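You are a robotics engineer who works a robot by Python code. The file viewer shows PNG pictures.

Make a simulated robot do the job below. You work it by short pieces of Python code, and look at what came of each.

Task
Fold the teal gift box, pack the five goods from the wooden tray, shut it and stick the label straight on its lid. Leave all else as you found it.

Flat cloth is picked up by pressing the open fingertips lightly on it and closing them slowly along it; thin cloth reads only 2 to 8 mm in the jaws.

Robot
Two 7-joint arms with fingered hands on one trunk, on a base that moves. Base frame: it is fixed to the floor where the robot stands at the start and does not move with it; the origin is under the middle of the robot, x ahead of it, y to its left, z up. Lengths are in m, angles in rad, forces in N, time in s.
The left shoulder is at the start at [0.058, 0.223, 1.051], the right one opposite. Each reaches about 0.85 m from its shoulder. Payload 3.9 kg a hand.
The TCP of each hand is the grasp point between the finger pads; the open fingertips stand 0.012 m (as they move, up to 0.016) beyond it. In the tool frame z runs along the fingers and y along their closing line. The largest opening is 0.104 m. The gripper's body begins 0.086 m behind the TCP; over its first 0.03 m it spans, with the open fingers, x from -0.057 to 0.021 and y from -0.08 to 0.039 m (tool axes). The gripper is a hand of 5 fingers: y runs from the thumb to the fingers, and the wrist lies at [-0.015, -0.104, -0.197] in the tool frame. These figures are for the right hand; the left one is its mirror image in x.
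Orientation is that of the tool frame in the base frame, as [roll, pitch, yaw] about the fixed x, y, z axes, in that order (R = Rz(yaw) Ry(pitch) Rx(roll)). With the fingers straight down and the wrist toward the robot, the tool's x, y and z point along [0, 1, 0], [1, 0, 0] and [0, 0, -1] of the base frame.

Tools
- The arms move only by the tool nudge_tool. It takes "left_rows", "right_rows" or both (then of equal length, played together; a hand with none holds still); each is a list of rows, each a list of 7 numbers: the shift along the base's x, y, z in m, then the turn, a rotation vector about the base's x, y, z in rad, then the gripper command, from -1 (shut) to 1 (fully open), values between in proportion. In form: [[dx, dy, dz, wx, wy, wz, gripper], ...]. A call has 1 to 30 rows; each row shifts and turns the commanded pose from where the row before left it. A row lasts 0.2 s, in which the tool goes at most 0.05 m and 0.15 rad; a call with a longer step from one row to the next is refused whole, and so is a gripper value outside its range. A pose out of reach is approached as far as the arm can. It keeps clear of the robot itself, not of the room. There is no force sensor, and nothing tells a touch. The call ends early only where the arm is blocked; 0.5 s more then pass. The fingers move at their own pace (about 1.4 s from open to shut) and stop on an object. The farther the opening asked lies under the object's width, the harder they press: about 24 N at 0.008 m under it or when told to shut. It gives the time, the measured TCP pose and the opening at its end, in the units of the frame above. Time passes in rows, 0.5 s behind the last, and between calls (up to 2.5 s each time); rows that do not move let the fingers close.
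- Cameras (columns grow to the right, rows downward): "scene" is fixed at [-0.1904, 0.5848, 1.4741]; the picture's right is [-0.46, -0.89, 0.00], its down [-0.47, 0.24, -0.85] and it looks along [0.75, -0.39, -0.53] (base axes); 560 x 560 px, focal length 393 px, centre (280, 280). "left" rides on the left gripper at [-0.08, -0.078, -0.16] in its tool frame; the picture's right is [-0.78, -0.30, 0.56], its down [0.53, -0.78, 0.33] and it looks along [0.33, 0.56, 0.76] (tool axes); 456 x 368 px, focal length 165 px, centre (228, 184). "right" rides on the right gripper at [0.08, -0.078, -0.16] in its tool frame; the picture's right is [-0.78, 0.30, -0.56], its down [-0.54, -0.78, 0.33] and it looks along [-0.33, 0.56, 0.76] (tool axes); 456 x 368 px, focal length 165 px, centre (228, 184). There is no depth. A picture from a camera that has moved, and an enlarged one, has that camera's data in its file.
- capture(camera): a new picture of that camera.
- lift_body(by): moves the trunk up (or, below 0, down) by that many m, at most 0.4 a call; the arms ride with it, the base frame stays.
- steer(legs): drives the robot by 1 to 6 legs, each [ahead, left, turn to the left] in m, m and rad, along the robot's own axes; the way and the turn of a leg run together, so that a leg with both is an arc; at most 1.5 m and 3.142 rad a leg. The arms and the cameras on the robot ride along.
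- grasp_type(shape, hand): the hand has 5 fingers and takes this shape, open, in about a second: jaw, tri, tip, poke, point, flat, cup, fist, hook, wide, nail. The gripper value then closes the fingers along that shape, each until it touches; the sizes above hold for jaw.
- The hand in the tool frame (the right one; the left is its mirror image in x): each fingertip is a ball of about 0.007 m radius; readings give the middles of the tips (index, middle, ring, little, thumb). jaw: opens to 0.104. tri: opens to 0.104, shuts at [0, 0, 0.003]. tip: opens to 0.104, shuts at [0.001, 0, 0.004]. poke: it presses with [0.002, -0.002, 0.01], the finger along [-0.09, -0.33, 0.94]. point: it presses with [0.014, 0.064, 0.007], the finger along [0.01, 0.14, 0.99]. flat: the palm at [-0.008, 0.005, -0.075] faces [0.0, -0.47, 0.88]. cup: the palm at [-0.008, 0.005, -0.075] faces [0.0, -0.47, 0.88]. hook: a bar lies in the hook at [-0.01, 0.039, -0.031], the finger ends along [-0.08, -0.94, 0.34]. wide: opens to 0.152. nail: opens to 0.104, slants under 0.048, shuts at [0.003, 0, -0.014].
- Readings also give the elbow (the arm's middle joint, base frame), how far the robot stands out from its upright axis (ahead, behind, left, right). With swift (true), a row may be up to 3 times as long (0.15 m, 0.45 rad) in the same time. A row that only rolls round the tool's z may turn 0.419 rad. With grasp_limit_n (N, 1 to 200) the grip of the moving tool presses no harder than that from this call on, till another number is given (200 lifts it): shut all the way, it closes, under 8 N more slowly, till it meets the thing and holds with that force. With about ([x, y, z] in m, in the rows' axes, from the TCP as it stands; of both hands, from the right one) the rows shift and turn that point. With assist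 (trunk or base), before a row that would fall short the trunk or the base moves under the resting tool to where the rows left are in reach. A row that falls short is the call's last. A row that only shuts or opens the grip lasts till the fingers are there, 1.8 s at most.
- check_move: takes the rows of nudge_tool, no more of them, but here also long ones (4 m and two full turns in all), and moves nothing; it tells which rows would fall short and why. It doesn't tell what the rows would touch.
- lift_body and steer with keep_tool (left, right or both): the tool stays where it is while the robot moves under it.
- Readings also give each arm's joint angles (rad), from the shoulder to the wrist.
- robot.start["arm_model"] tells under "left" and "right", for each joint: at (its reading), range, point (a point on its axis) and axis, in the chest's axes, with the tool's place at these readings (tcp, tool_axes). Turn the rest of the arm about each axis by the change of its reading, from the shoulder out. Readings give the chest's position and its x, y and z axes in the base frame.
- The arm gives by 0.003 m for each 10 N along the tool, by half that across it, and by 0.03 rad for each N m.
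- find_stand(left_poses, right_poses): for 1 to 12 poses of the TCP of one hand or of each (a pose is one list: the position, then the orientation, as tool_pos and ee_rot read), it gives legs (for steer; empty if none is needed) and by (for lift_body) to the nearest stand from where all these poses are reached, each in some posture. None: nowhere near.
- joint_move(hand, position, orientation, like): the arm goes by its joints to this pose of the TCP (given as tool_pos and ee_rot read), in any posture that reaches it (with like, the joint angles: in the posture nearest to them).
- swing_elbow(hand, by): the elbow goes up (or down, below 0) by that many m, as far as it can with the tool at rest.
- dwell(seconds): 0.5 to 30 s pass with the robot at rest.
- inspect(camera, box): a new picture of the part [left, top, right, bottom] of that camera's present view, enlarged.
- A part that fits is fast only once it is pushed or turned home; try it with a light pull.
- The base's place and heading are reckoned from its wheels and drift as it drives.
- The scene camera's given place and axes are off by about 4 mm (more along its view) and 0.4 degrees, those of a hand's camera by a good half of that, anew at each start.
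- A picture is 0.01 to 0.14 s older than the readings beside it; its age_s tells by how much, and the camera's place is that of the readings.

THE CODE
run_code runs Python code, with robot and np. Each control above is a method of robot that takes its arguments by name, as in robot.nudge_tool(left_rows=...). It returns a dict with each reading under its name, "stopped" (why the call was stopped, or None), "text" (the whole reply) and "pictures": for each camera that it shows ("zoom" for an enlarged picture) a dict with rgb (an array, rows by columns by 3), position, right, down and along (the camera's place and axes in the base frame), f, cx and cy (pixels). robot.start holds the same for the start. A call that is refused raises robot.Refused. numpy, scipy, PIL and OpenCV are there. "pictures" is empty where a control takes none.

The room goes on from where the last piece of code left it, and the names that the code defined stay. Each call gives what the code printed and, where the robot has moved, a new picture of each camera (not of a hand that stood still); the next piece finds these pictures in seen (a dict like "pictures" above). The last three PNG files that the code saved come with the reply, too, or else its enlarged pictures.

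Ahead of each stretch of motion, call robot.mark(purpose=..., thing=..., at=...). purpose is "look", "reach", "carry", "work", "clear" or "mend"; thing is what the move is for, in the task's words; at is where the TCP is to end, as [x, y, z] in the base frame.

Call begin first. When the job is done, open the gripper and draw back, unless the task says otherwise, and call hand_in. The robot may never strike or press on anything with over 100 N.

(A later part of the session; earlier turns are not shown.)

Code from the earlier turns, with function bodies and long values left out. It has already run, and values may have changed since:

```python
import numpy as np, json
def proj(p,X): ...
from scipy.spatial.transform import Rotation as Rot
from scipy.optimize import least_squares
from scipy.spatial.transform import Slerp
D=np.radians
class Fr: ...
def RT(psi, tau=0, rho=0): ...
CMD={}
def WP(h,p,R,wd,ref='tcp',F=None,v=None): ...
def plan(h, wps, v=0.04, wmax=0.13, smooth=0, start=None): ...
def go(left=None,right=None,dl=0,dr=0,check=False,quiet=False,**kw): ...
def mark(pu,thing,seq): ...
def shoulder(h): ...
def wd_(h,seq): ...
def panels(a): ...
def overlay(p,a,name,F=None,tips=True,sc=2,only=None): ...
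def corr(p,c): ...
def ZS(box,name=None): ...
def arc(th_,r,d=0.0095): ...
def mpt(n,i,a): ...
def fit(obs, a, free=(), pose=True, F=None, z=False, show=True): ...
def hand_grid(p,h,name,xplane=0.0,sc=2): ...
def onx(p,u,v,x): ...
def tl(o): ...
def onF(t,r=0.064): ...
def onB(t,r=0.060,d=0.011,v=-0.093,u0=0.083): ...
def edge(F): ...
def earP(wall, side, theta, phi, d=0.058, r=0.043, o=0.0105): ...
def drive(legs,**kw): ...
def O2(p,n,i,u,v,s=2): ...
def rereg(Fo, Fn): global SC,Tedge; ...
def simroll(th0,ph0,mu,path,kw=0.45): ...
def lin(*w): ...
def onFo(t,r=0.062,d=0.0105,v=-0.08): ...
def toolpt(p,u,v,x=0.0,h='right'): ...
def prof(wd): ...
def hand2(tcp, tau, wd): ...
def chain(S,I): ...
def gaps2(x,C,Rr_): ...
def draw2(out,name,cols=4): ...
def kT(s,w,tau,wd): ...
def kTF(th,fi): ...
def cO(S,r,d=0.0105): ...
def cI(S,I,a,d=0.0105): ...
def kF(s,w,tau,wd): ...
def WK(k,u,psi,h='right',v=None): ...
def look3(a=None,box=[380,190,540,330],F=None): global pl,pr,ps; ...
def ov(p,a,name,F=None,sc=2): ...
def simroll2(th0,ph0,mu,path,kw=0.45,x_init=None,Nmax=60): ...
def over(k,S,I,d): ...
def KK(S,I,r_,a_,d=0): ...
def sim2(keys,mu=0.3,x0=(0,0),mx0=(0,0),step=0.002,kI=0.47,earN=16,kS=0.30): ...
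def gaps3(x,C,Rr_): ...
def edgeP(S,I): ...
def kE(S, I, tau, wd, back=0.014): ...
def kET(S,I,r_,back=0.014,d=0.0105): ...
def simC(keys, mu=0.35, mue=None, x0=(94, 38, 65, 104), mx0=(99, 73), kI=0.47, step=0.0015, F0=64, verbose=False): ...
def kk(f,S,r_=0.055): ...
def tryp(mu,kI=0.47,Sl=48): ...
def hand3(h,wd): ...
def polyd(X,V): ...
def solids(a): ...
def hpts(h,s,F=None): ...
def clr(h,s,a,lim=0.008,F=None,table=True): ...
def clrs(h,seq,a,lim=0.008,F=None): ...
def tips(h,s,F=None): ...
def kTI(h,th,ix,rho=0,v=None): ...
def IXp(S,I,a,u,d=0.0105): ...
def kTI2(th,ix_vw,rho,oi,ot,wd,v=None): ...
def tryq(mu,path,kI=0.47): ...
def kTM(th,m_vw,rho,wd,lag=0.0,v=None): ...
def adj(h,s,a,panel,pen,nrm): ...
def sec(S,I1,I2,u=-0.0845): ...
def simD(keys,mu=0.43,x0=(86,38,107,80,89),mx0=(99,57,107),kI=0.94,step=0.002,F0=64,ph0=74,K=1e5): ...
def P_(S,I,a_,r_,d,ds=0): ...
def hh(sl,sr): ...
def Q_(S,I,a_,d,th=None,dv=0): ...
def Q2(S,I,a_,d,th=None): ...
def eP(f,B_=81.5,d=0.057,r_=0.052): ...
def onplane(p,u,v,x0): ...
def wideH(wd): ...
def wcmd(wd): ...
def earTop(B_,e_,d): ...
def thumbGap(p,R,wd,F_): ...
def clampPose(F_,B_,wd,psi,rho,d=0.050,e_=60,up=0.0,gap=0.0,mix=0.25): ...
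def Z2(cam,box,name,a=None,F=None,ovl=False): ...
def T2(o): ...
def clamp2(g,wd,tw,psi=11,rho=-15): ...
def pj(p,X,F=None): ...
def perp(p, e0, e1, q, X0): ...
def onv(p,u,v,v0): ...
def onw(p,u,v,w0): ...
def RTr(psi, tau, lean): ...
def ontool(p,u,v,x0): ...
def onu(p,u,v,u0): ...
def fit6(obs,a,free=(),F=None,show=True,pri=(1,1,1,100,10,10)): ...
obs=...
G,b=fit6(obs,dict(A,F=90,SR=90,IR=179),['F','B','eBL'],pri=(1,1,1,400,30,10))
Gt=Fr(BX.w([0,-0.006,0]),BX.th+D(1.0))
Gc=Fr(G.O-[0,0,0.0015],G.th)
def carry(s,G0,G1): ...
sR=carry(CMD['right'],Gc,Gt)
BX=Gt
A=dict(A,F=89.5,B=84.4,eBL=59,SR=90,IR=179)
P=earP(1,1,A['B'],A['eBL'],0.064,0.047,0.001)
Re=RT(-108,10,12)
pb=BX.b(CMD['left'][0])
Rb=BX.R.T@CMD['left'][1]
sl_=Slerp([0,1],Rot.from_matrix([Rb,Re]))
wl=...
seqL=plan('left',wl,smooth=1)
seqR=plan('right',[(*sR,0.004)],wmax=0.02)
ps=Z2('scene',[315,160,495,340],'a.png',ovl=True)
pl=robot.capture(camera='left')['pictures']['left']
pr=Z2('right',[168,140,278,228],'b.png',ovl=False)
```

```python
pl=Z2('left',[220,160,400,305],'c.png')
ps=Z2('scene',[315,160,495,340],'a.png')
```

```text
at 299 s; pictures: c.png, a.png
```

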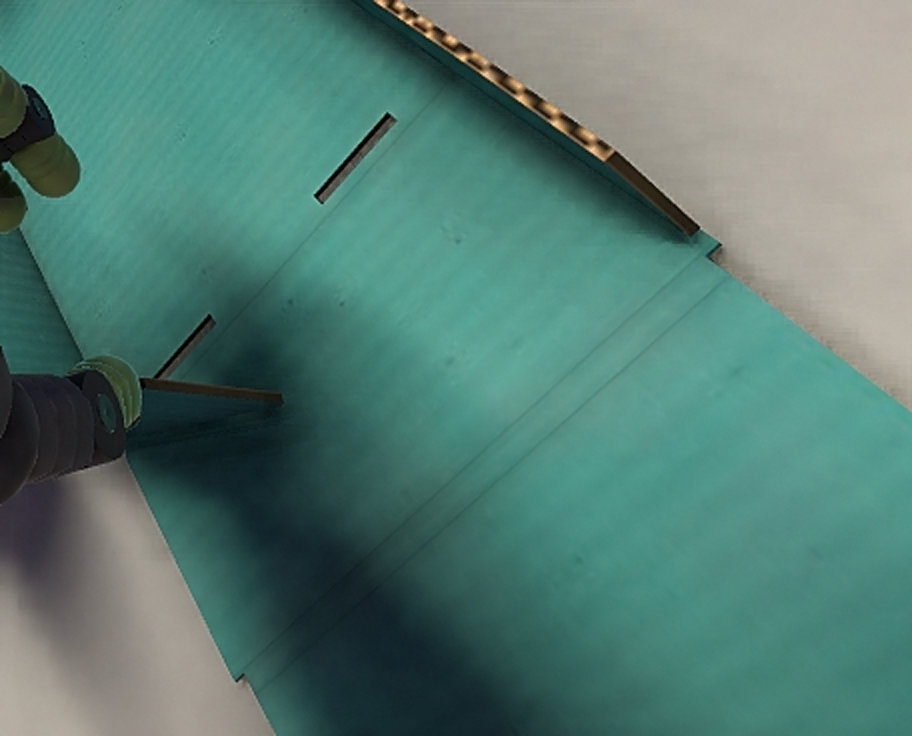

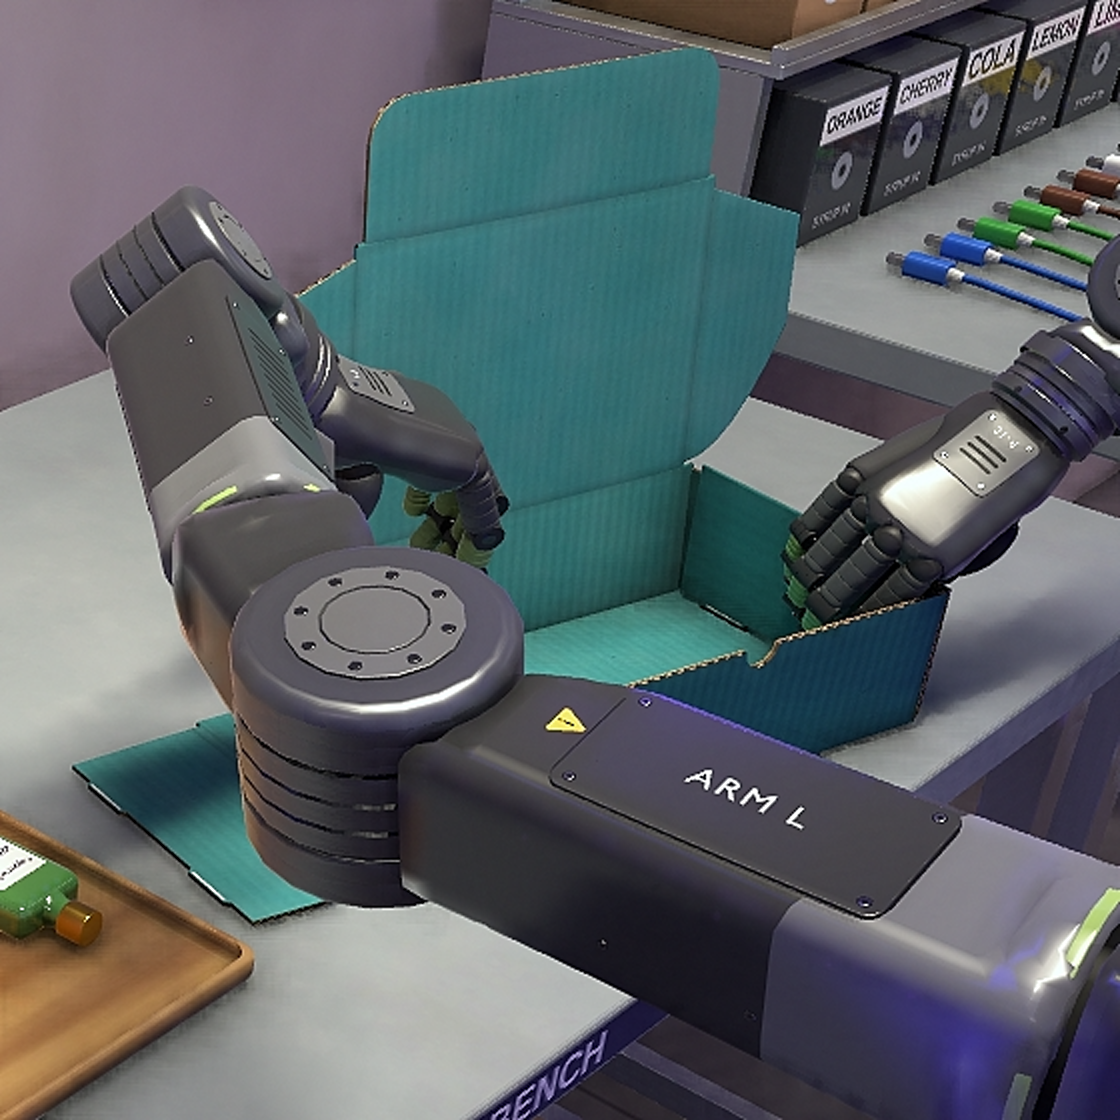

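```python
obs=[O2(pl,'SL',1,720,244),O2(pl,'SL',2,236,680),O2(pl,'slotL0','c',356,159),O2(pl,'eBL',1,281,394),O2(pl,'eFL',1,692,238),O2(pl,'eFL',2,606,162),
 O2(ps,'IL',1,254,918),O2(ps,'IL',2,72,766),O2(ps,'lid',2,357,244),O2(ps,'lid',3,713,176),O2(ps,'fR',4,799,213),
 O2(pr,'SR',0,158,405),O2(pr,'SR',1,678,310)]
G,b=fit6(obs,A,['F','B','eBL'],pri=(1,1,1,400,30,10))
G,b=fit(obs,A,['F','B','eBL'])
BX=G;A=dict(b)
P=earP(1,1,A['B'],A['eBL'],0.064,0.047,0.001);Re=RT(-108,10,12);print(P,BX.b(CMD['left'][0]),BX.b(CMD['right'][0]))
seqL=plan('left',[WP('left',P+[0,0,0.035],Re,0.04,v=0.02),WP('left',P,Re,0.036,v=0.02)])
clrs('left',seqL,A);r=go(left=seqL,check=True)
```

```text
shift [0.0127 0.0011 0.0023] turn -4.28 roll,pitch [ 0.1  -0.22] {'F': 91.1, 'B': 84.9, 'eBL': 59.4} res mm [-1.6 -1.8 -1.8 -0.3 -1.1  0.   1.9 -0.3  0.4 -1.5 -1.6 -1.4 -2.4  2.3
 -3.  -1.3  0.5  1.8 -0.3 -0.2 -1.2 -0.4 -0.1 -1.2 -0.7 -0.6]
shift [ 0.0129 -0.0001  0.    ] turn -4.53 heading -0.53 {'F': np.float64(89.6), 'B': np.float64(84.8), 'eBL': np.float64(59.5)} res mm [-2.6 -0.9 -1.5 -1.4 -1.   0.8  2.  -0.3 -0.5 -0.7 -1.2 -1.3 -2.8  3.3
 -2.7  0.2 -0.3  3.7 -0.8  1.7 -1.4  1.5 -1.9 -0.7 -2.4  0.1]
[0.03286317 0.15933501 0.0547791 ] [0.00794222 0.16103346 0.11007869] [-0.03702382 -0.13196298  0.0283176 ]
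0 [0.021 0.16  0.099] 0.614 {}
1 [0.033 0.159 0.088] 0.63 {}
2 [0.033 0.159 0.072] 0.63 {}
3 [0.033 0.159 0.055] 0.631 {}
4 rows: every row is in reach
left fingertips at the last pose, as now bent (base frame): [[0.625, -0.205, 0.855], [0.641, -0.21, 0.859], [0.655, -0.214, 0.866], [0.666, -0.218, 0.881], [0.649, -0.156, 0.848]]
at 299 s; pictures: scene
```

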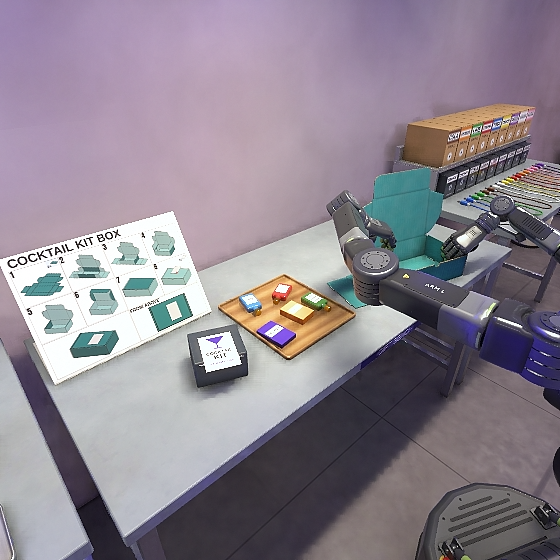

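```python
Re=RT(-108,10,16)
seqL=plan('left',[WP('left',P+[0,0.001,0.035],Re,0.04,v=0.02),WP('left',P+[0,0.001,0],Re,0.034,v=0.02),WP('left',P+[0,0.001,0],Re,0.0)])
seqL+=[seqL[-1]]
wd_('left',seqL)
r=go(left=seqL,check=True)
if 'every row' in r['text']:
    mark('reach','rear left ear of the gift box',seqL);go(left=seqL)
    pl=Z2('left',[170,120,350,265],'c.png');pa=Z2('scene',[412,225,452,265],'a.png')
```

```text
left wrist dist [0.609 0.619 0.619 0.619 0.619 0.619 0.619]
7 rows: every row is in reach
left fingertips at the last pose, as now bent (base frame): [[0.625, -0.204, 0.855], [0.64, -0.209, 0.86], [0.654, -0.213, 0.868], [0.665, -0.216, 0.884], [0.65, -0.155, 0.848]]
left tcp [0.0343 0.1584 0.0544] err mm [ 1.5 -1.9 -0.4] rot deg [-0.1 -0.  -0.2] w 0.0053 elbow [-0.259  0.363  0.228] q [1.63, 0.394, -1.272, 0.513, 2.138, -1.44, -1.785]
    idx [0.0292 0.1574 0.0513] mid [0.043 0.149 0.055] thumb [0.0389 0.1671 0.0504]
right tcp [-0.0372 -0.132   0.0282] err mm [-0.2  0.  -0.1] rot deg [-0.1  0.1 -0.2] w 0.0102 elbow [-0.376 -0.267  0.146] q [1.354, 0.304, -0.679, 0.874, 1.466, -1.518, -1.682]
    idx [-0.0415 -0.1208  0.0243] mid [-0.0265 -0.1211  0.0301] thumb [-0.0346 -0.1395  0.0272]
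t 302.5 chest [-0.0453, -0.2388, 1.0581]
at 303 s; pictures: scene, left, c.png, a.png
```

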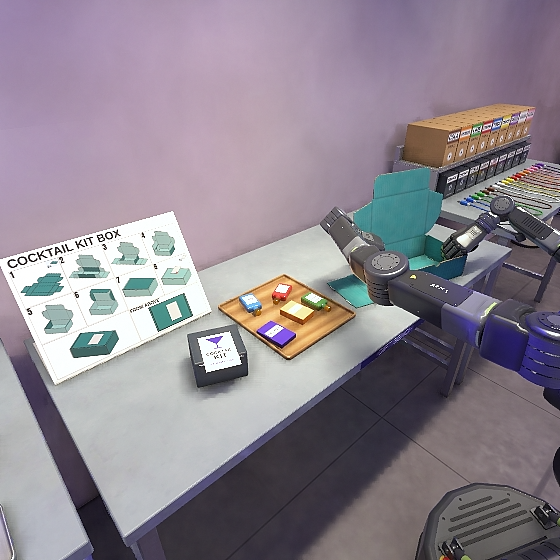

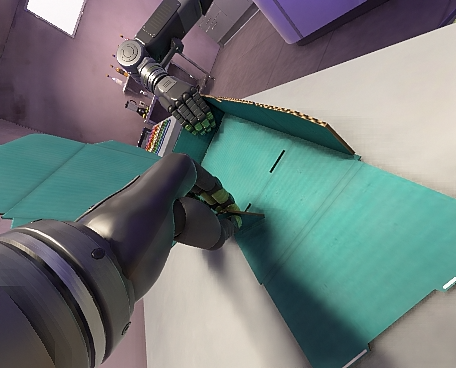

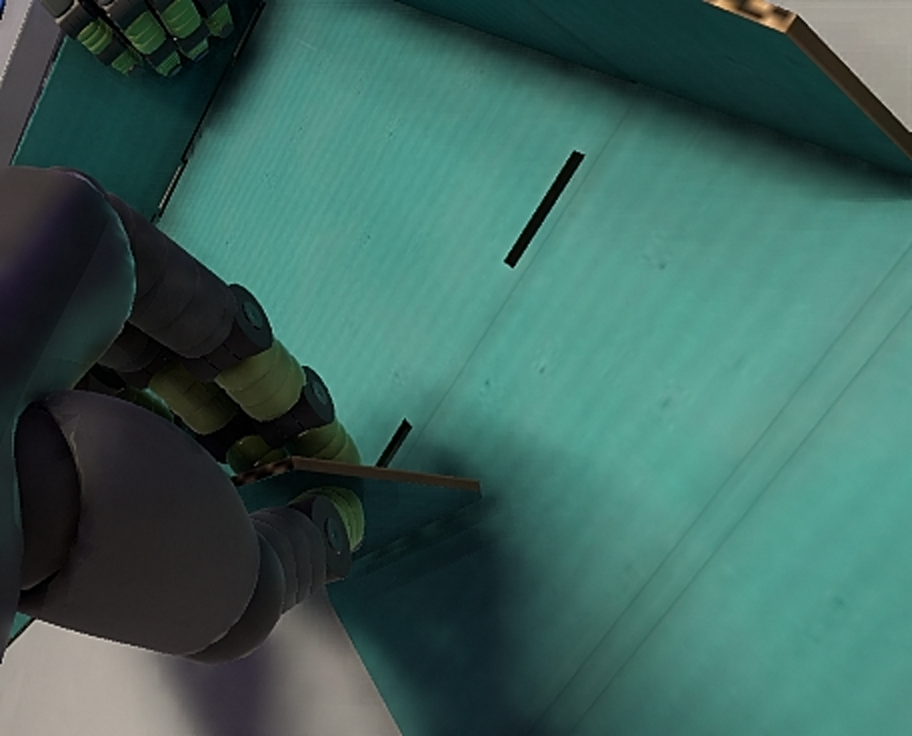

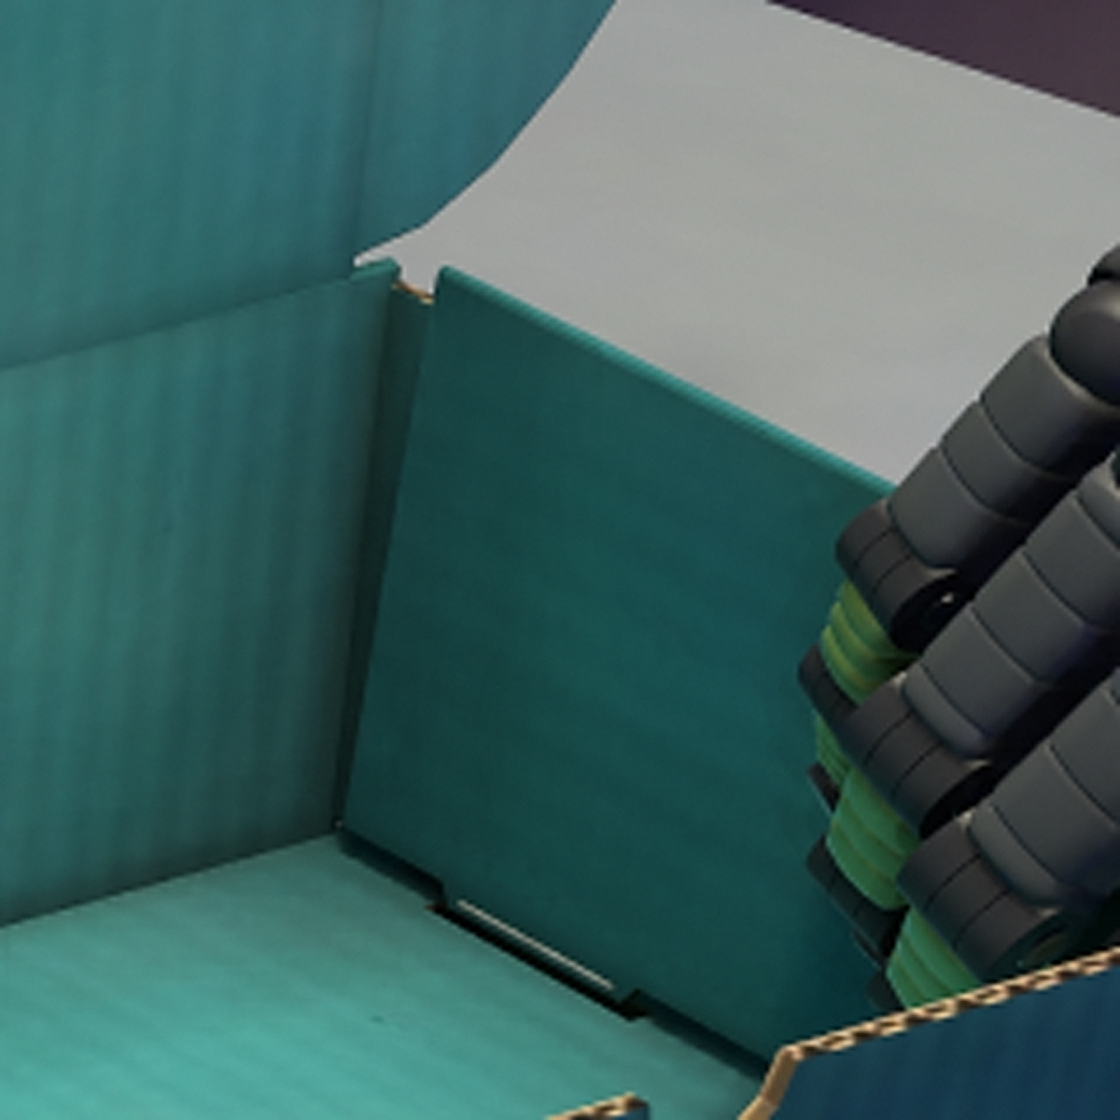

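```python
pE=CMD['left'][0].copy();RE=CMD['left'][1].copy()
seqL=plan('left',[(pE+BX.R@np.array([-0.004,0.001,-0.012]),RE,0.0,0.003)]);seqL+=[seqL[-1]]
mark('work','back wall of the gift box',seqL);go(left=seqL)
pl=Z2('left',[170,120,350,265],'c.png');pa=Z2('scene',[412,225,452,265],'a.png')
```

```text
left tcp [0.0289 0.1578 0.0526] err mm [ 0.1 -3.6  9.8] rot deg [-0.3 -0.6 -0.3] w 0.0022 elbow [-0.259  0.373  0.217] q [1.607, 0.428, -1.262, 0.583, 2.136, -1.412, -1.768]
    idx [0.0236 0.1572 0.0496] mid [0.0391 0.149  0.0542] thumb [0.0342 0.1654 0.0516]
right tcp [-0.0378 -0.1311  0.0291] err mm [-0.8  0.9  0.8] rot deg [-0.2  0.1 -0. ] w 0.0106 elbow [-0.375 -0.266  0.148] q [1.356, 0.302, -0.681, 0.867, 1.466, -1.517, -1.688]
    idx [-0.0424 -0.1209  0.0255] mid [-0.0287 -0.1204  0.0302] thumb [-0.0352 -0.1386  0.0281]
t 304.3 chest [-0.0475, -0.2394, 1.0576]
at 304 s; pictures: scene, left, c.png, a.png
```

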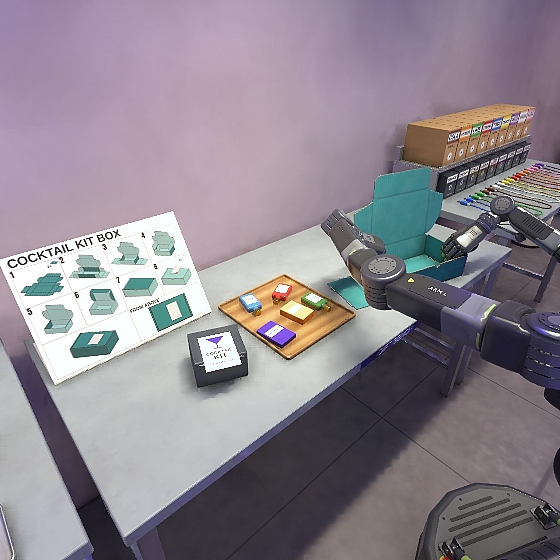

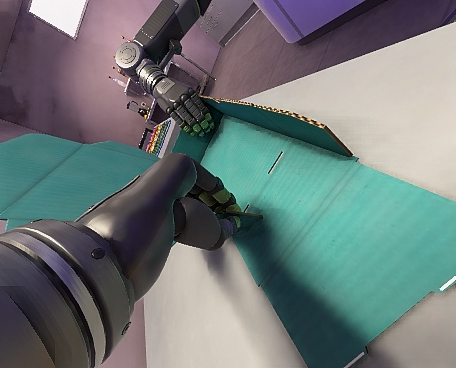

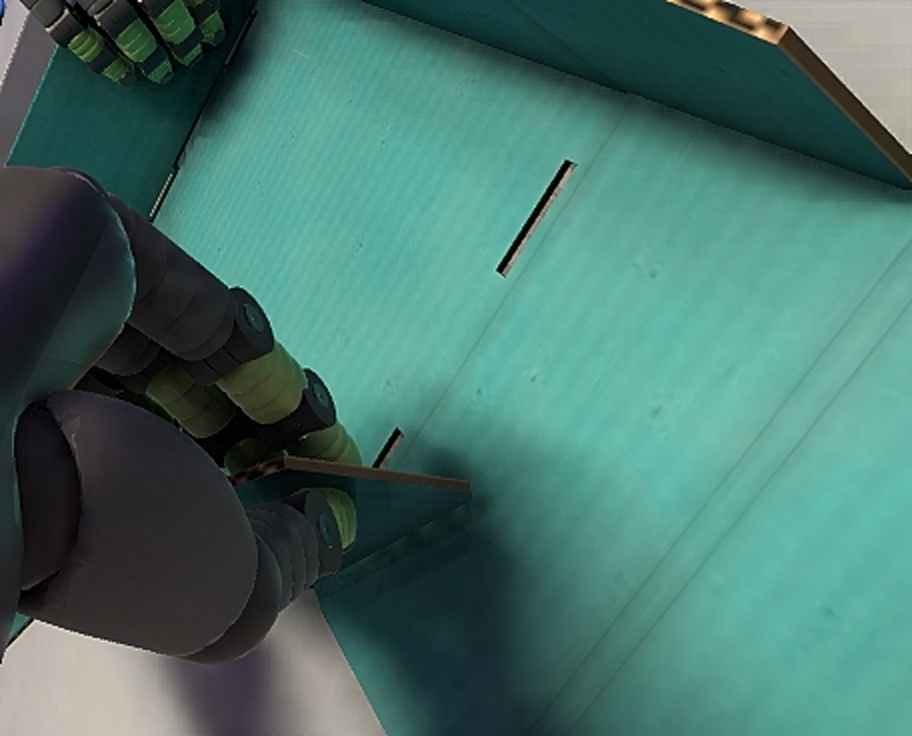

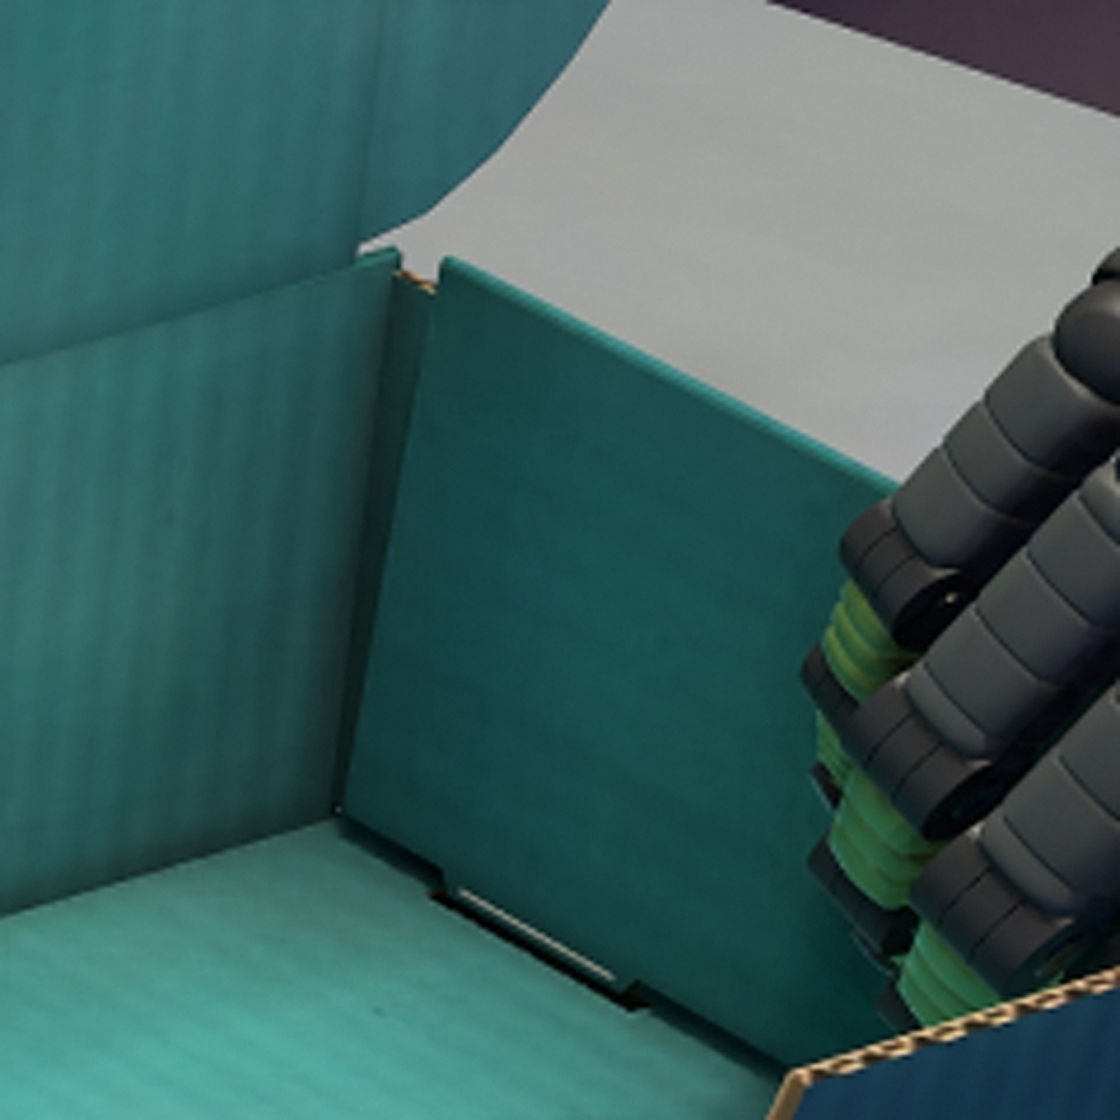

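```python
pr=Z2('right',[168,140,278,228],'b.png')
```

```text
at 304 s; pictures: b.png
```

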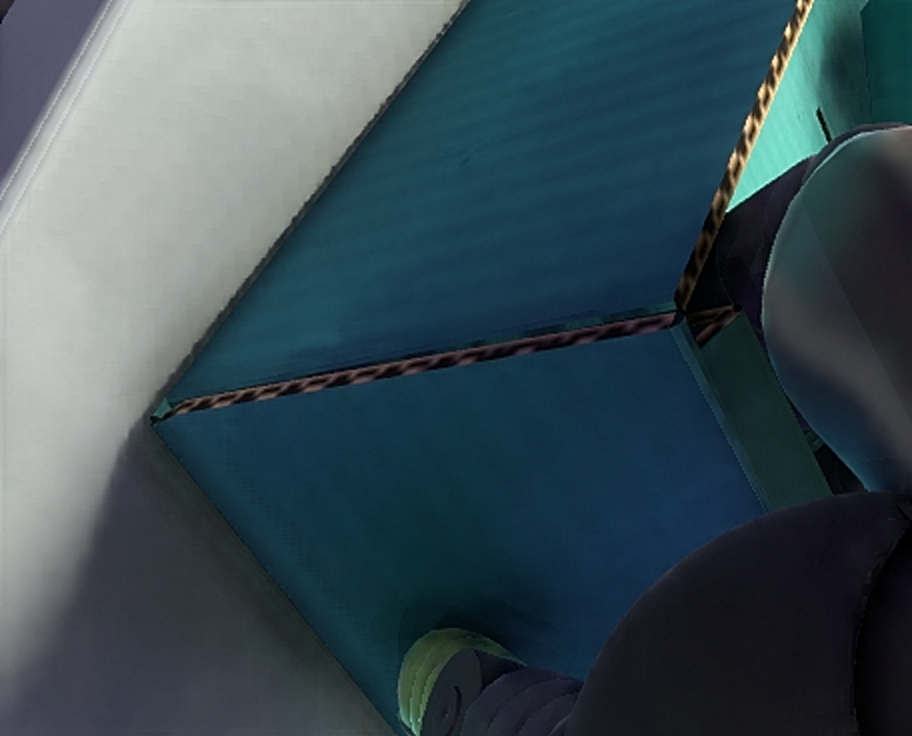

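```python
seqL=plan('left',[(pE+BX.R@np.array([-0.007,0.002,-0.017]),RE,0.0,0.003)]);seqL+=[seqL[-1]]
mark('work','back wall of the gift box',seqL);go(left=seqL)
pl=Z2('left',[170,120,350,265],'c.png');pa=Z2('scene',[412,225,452,265],'a.png')
```

```text
left tcp [0.0266 0.1577 0.0512] err mm [ 0.8 -4.6 13.4] rot deg [-0.6 -0.9 -0.2] w 0.0019 elbow [-0.262  0.376  0.218] q [1.599, 0.445, -1.258, 0.618, 2.135, -1.395, -1.759]
    idx [0.0181 0.1588 0.0463] mid [0.0368 0.149  0.0529] thumb [0.0332 0.165  0.0493]
right tcp [-0.0378 -0.1311  0.0296] err mm [-0.8  0.9  1.3] rot deg [-0.   0.  -0.1] w 0.0106 elbow [-0.377 -0.27   0.15 ] q [1.356, 0.3, -0.681, 0.866, 1.466, -1.517, -1.688]
    idx [-0.0422 -0.1199  0.0256] mid [-0.0285 -0.119   0.0315] thumb [-0.0352 -0.1386  0.0286]
t 305.1 chest [-0.0477, -0.2396, 1.0577]
at 305 s; pictures: scene, c.png, a.png
```

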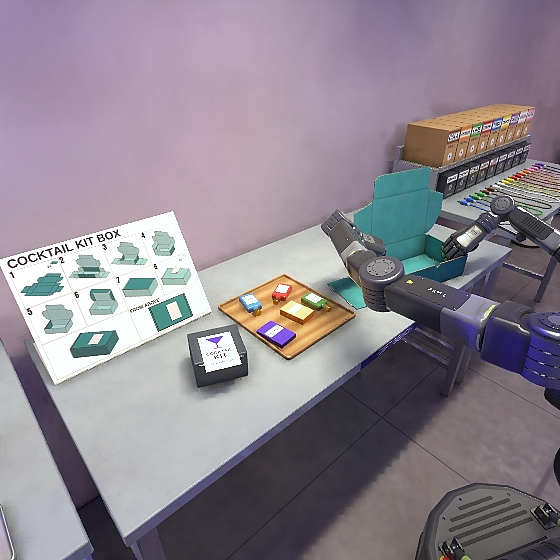

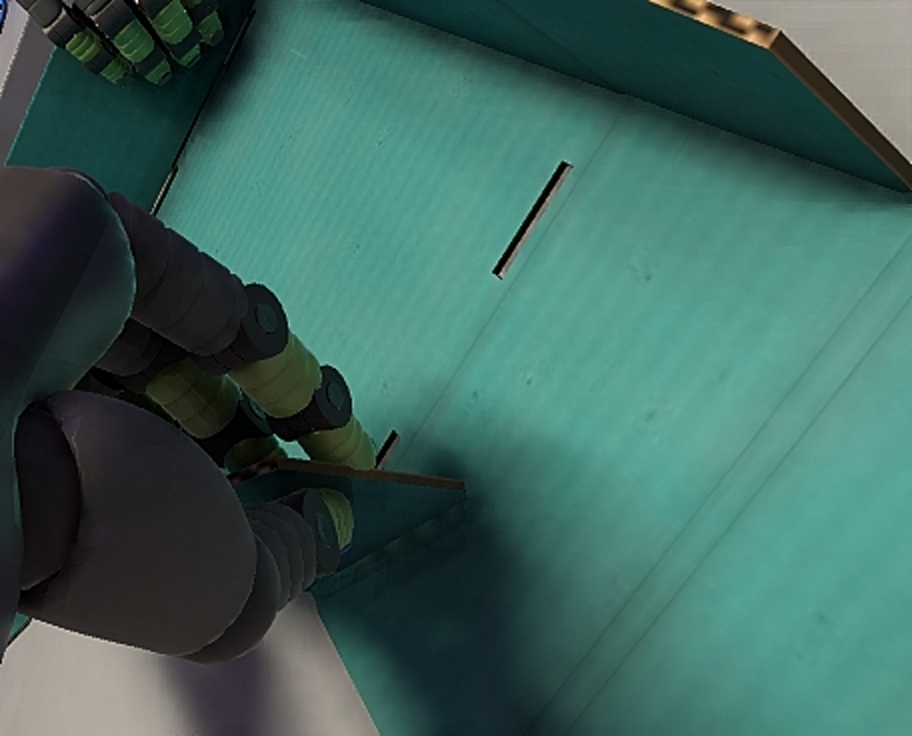

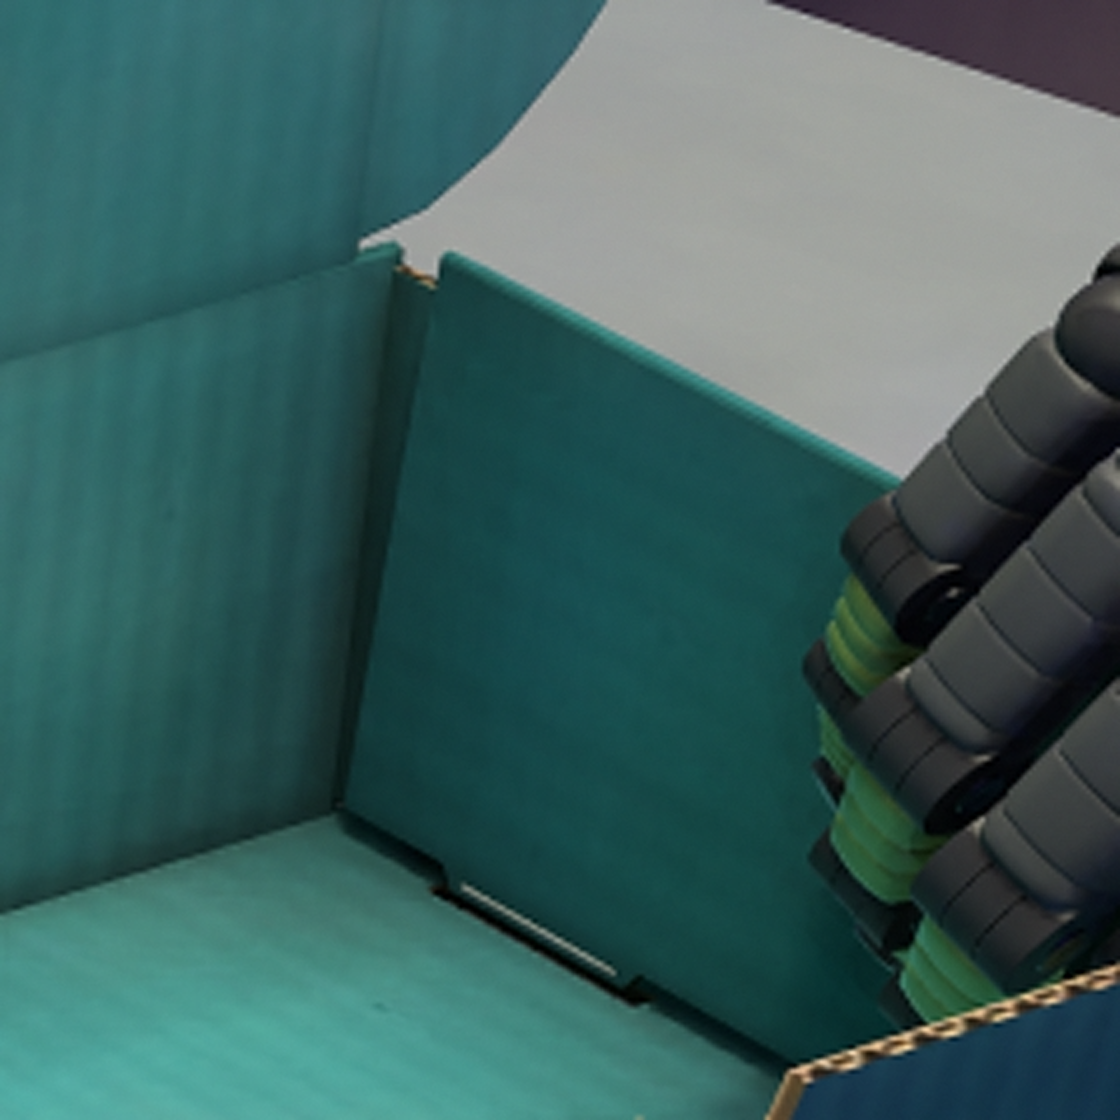

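```python
seqR=[tuple(CMD['right'])]*3
mark('work','right side wall of the gift box',seqR);go(right=seqR,grasp_limit_n=14)
pr=Z2('right',[168,140,278,228],'b.png');pa=Z2('scene',[412,225,452,265],'a.png')
```

```text
left tcp [0.0263 0.1586 0.0492] err mm [ 0.5 -3.7 11.4] rot deg [-0.7 -0.8 -0.3] w 0.0022 elbow [-0.261  0.381  0.217] q [1.597, 0.445, -1.257, 0.618, 2.135, -1.396, -1.761]
    idx [0.017  0.1598 0.0449] mid [0.0364 0.1494 0.0503] thumb [0.0329 0.1648 0.0483]
right tcp [-0.0378 -0.1302  0.0298] err mm [-0.8  1.8  1.5] rot deg [ 0.1  0.1 -0.1] w 0.0116 elbow [-0.374 -0.267  0.147] q [1.358, 0.3, -0.679, 0.864, 1.466, -1.517, -1.688]
    idx [-0.0448 -0.1195  0.0249] mid [-0.0285 -0.1181  0.0317] thumb [-0.0355 -0.138   0.0289]
t 306.2 chest [-0.0479, -0.2394, 1.0576]
at 306 s; pictures: scene, b.png, a.png
```

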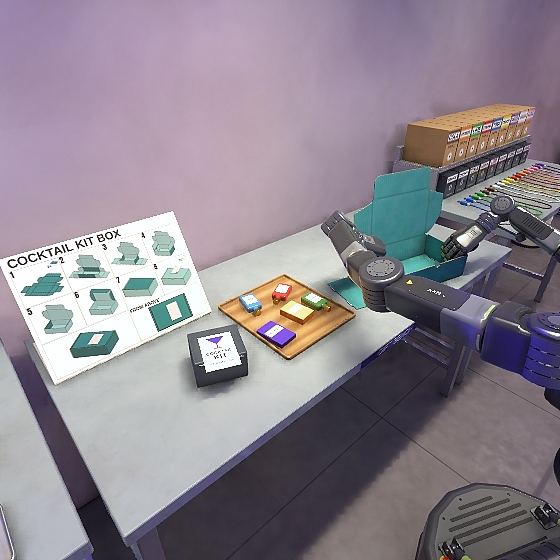

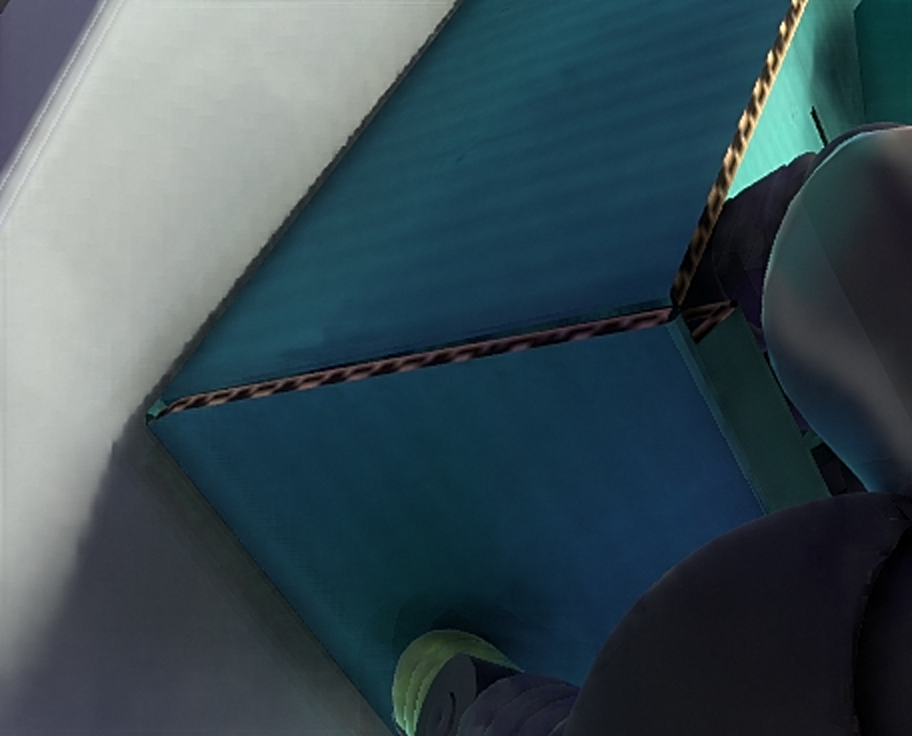

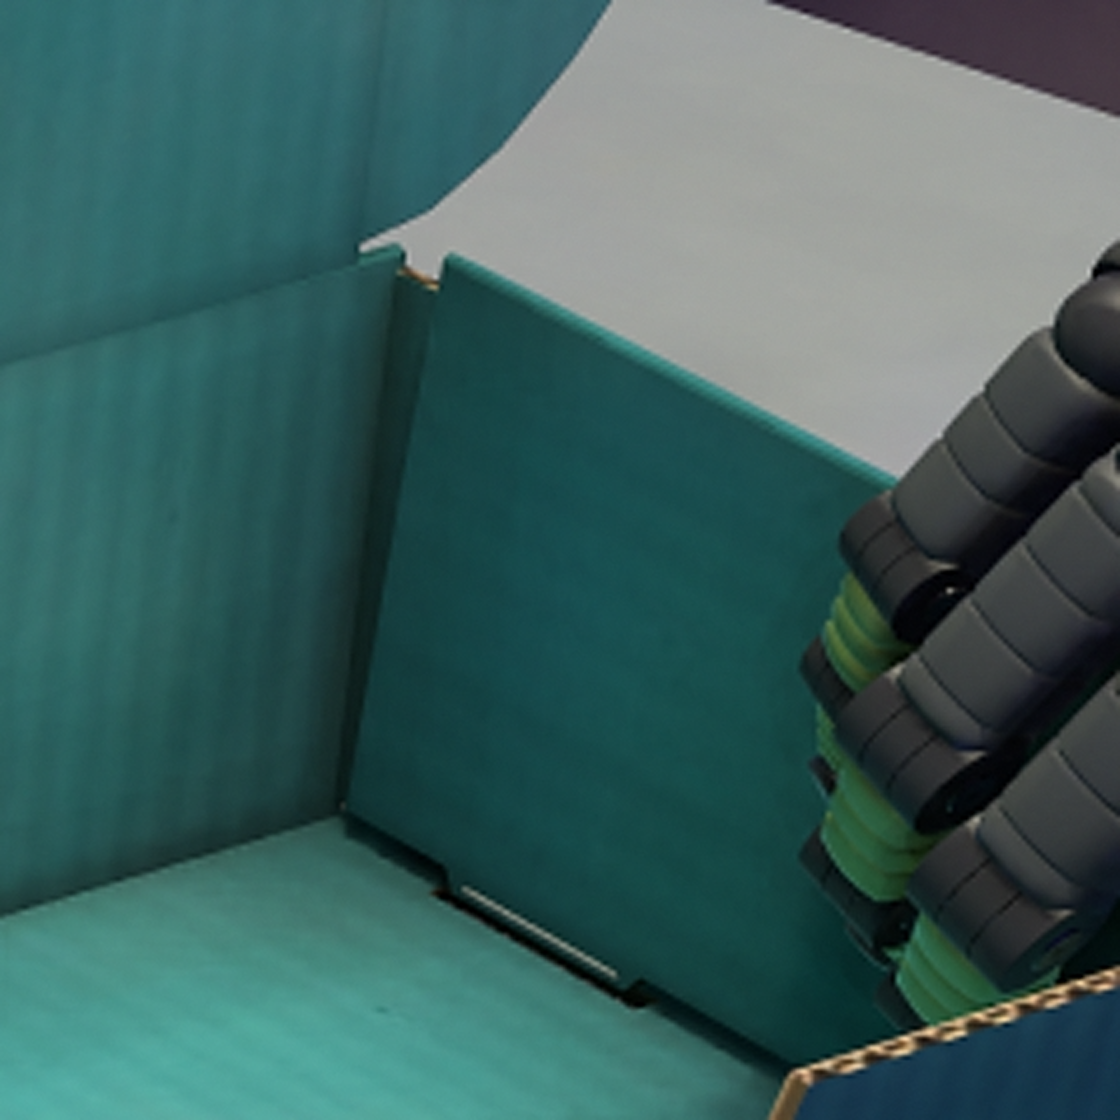

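```python
seqR=[tuple(CMD['right'])]*3
mark('work','right side wall of the gift box',seqR);go(right=seqR,grasp_limit_n=8.5)
pr=Z2('right',[168,140,278,228],'b.png');pa=Z2('scene',[412,225,452,265],'a.png')
```

```text
left tcp [0.0264 0.1587 0.0491] err mm [ 0.6 -3.6 11.3] rot deg [-0.7 -0.8 -0.3] w 0.0022 elbow [-0.261  0.381  0.217] q [1.595, 0.447, -1.257, 0.62, 2.135, -1.395, -1.761]
    idx [0.0171 0.1599 0.0448] mid [0.0348 0.1483 0.0499] thumb [0.0323 0.1647 0.0478]
right tcp [-0.038  -0.1302  0.0299] err mm [-1.   1.8  1.6] rot deg [ 0.1  0.1 -0.1] w 0.0126 elbow [-0.375 -0.268  0.148] q [1.356, 0.3, -0.679, 0.866, 1.466, -1.517, -1.686]
    idx [-0.0443 -0.1188  0.0251] mid [-0.0288 -0.119   0.0326] thumb [-0.0365 -0.1387  0.0295]
t 307.2 chest [-0.0478, -0.2394, 1.0576]
at 307 s; pictures: scene, b.png, a.png
```

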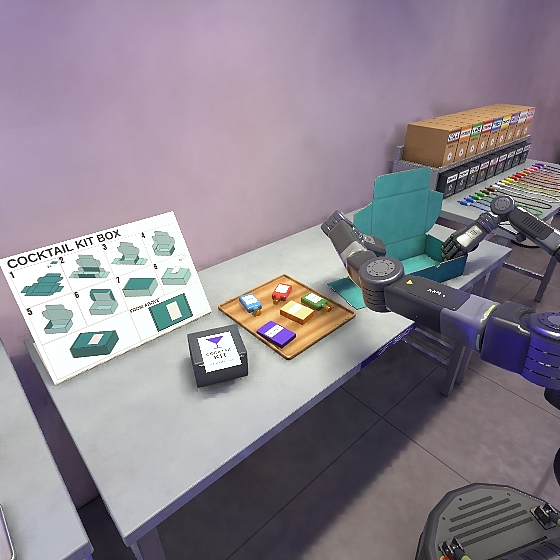

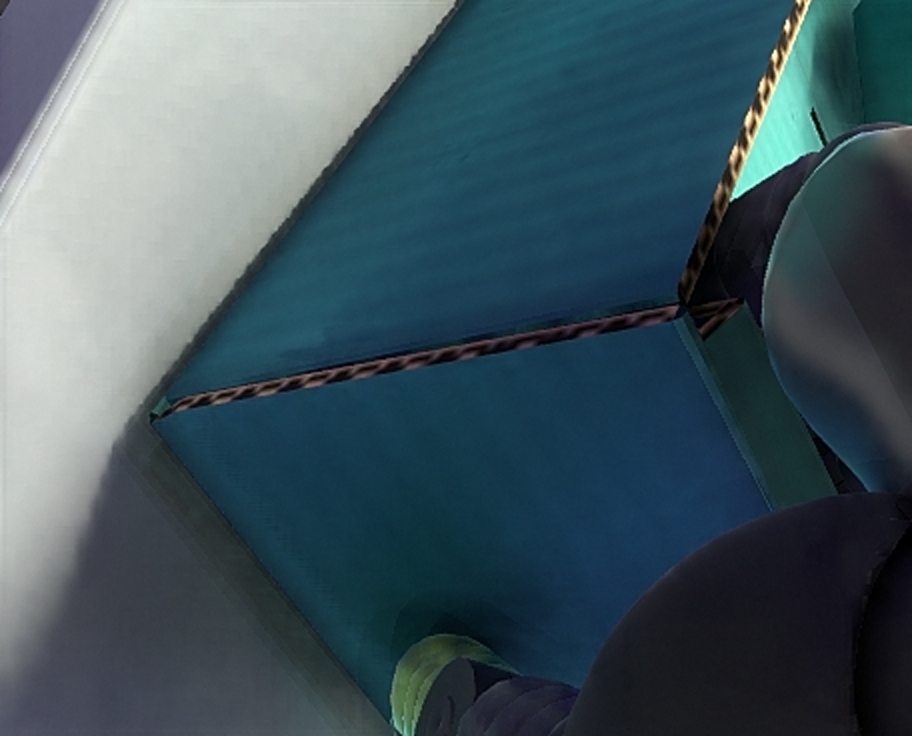

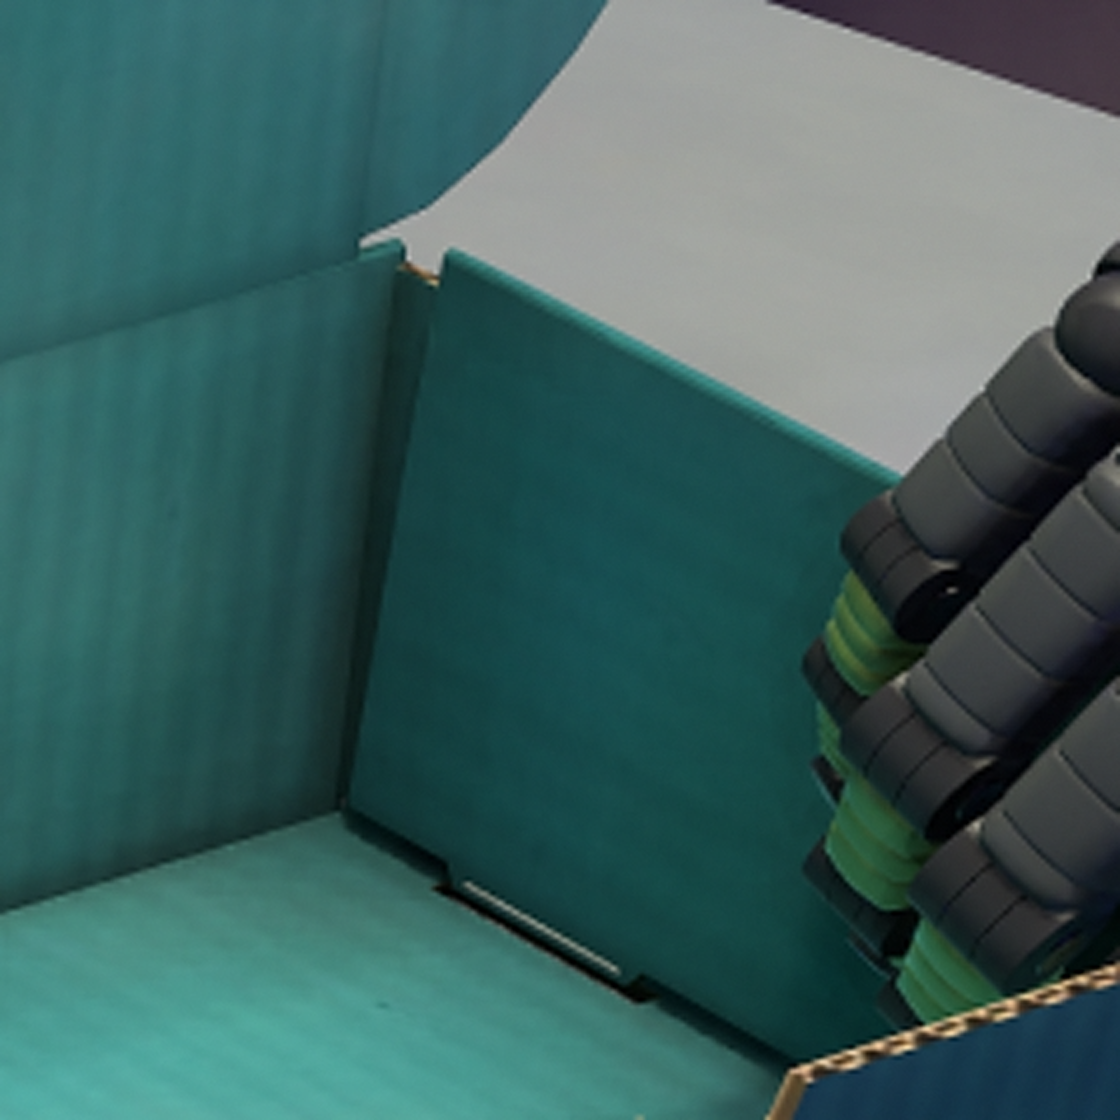

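```python
seqR=[tuple(CMD['right'])]*3
mark('work','right side wall of the gift box',seqR);go(right=seqR,grasp_limit_n=5)
pr=Z2('right',[168,140,278,228],'b.png');pa=Z2('scene',[412,225,452,265],'a.png')
```

```text
left tcp [0.0262 0.1587 0.049 ] err mm [ 0.4 -3.6 11.2] rot deg [-0.6 -0.9 -0.3] w 0.0022 elbow [-0.261  0.381  0.217] q [1.595, 0.447, -1.257, 0.62, 2.135, -1.395, -1.761]
    idx [0.0169 0.1599 0.0447] mid [0.0346 0.1483 0.0498] thumb [0.0321 0.1647 0.0478]
right tcp [-0.0383 -0.1302  0.03  ] err mm [-1.3  1.8  1.7] rot deg [ 0.1  0.1 -0. ] w 0.0113 elbow [-0.375 -0.268  0.148] q [1.356, 0.3, -0.679, 0.866, 1.468, -1.517, -1.688]
    idx [-0.0447 -0.1175  0.0243] mid [-0.029  -0.1183  0.0314] thumb [-0.0351 -0.1394  0.0282]
t 308.2 chest [-0.048, -0.2394, 1.0576]
at 308 s; pictures: scene, b.png, a.png
```

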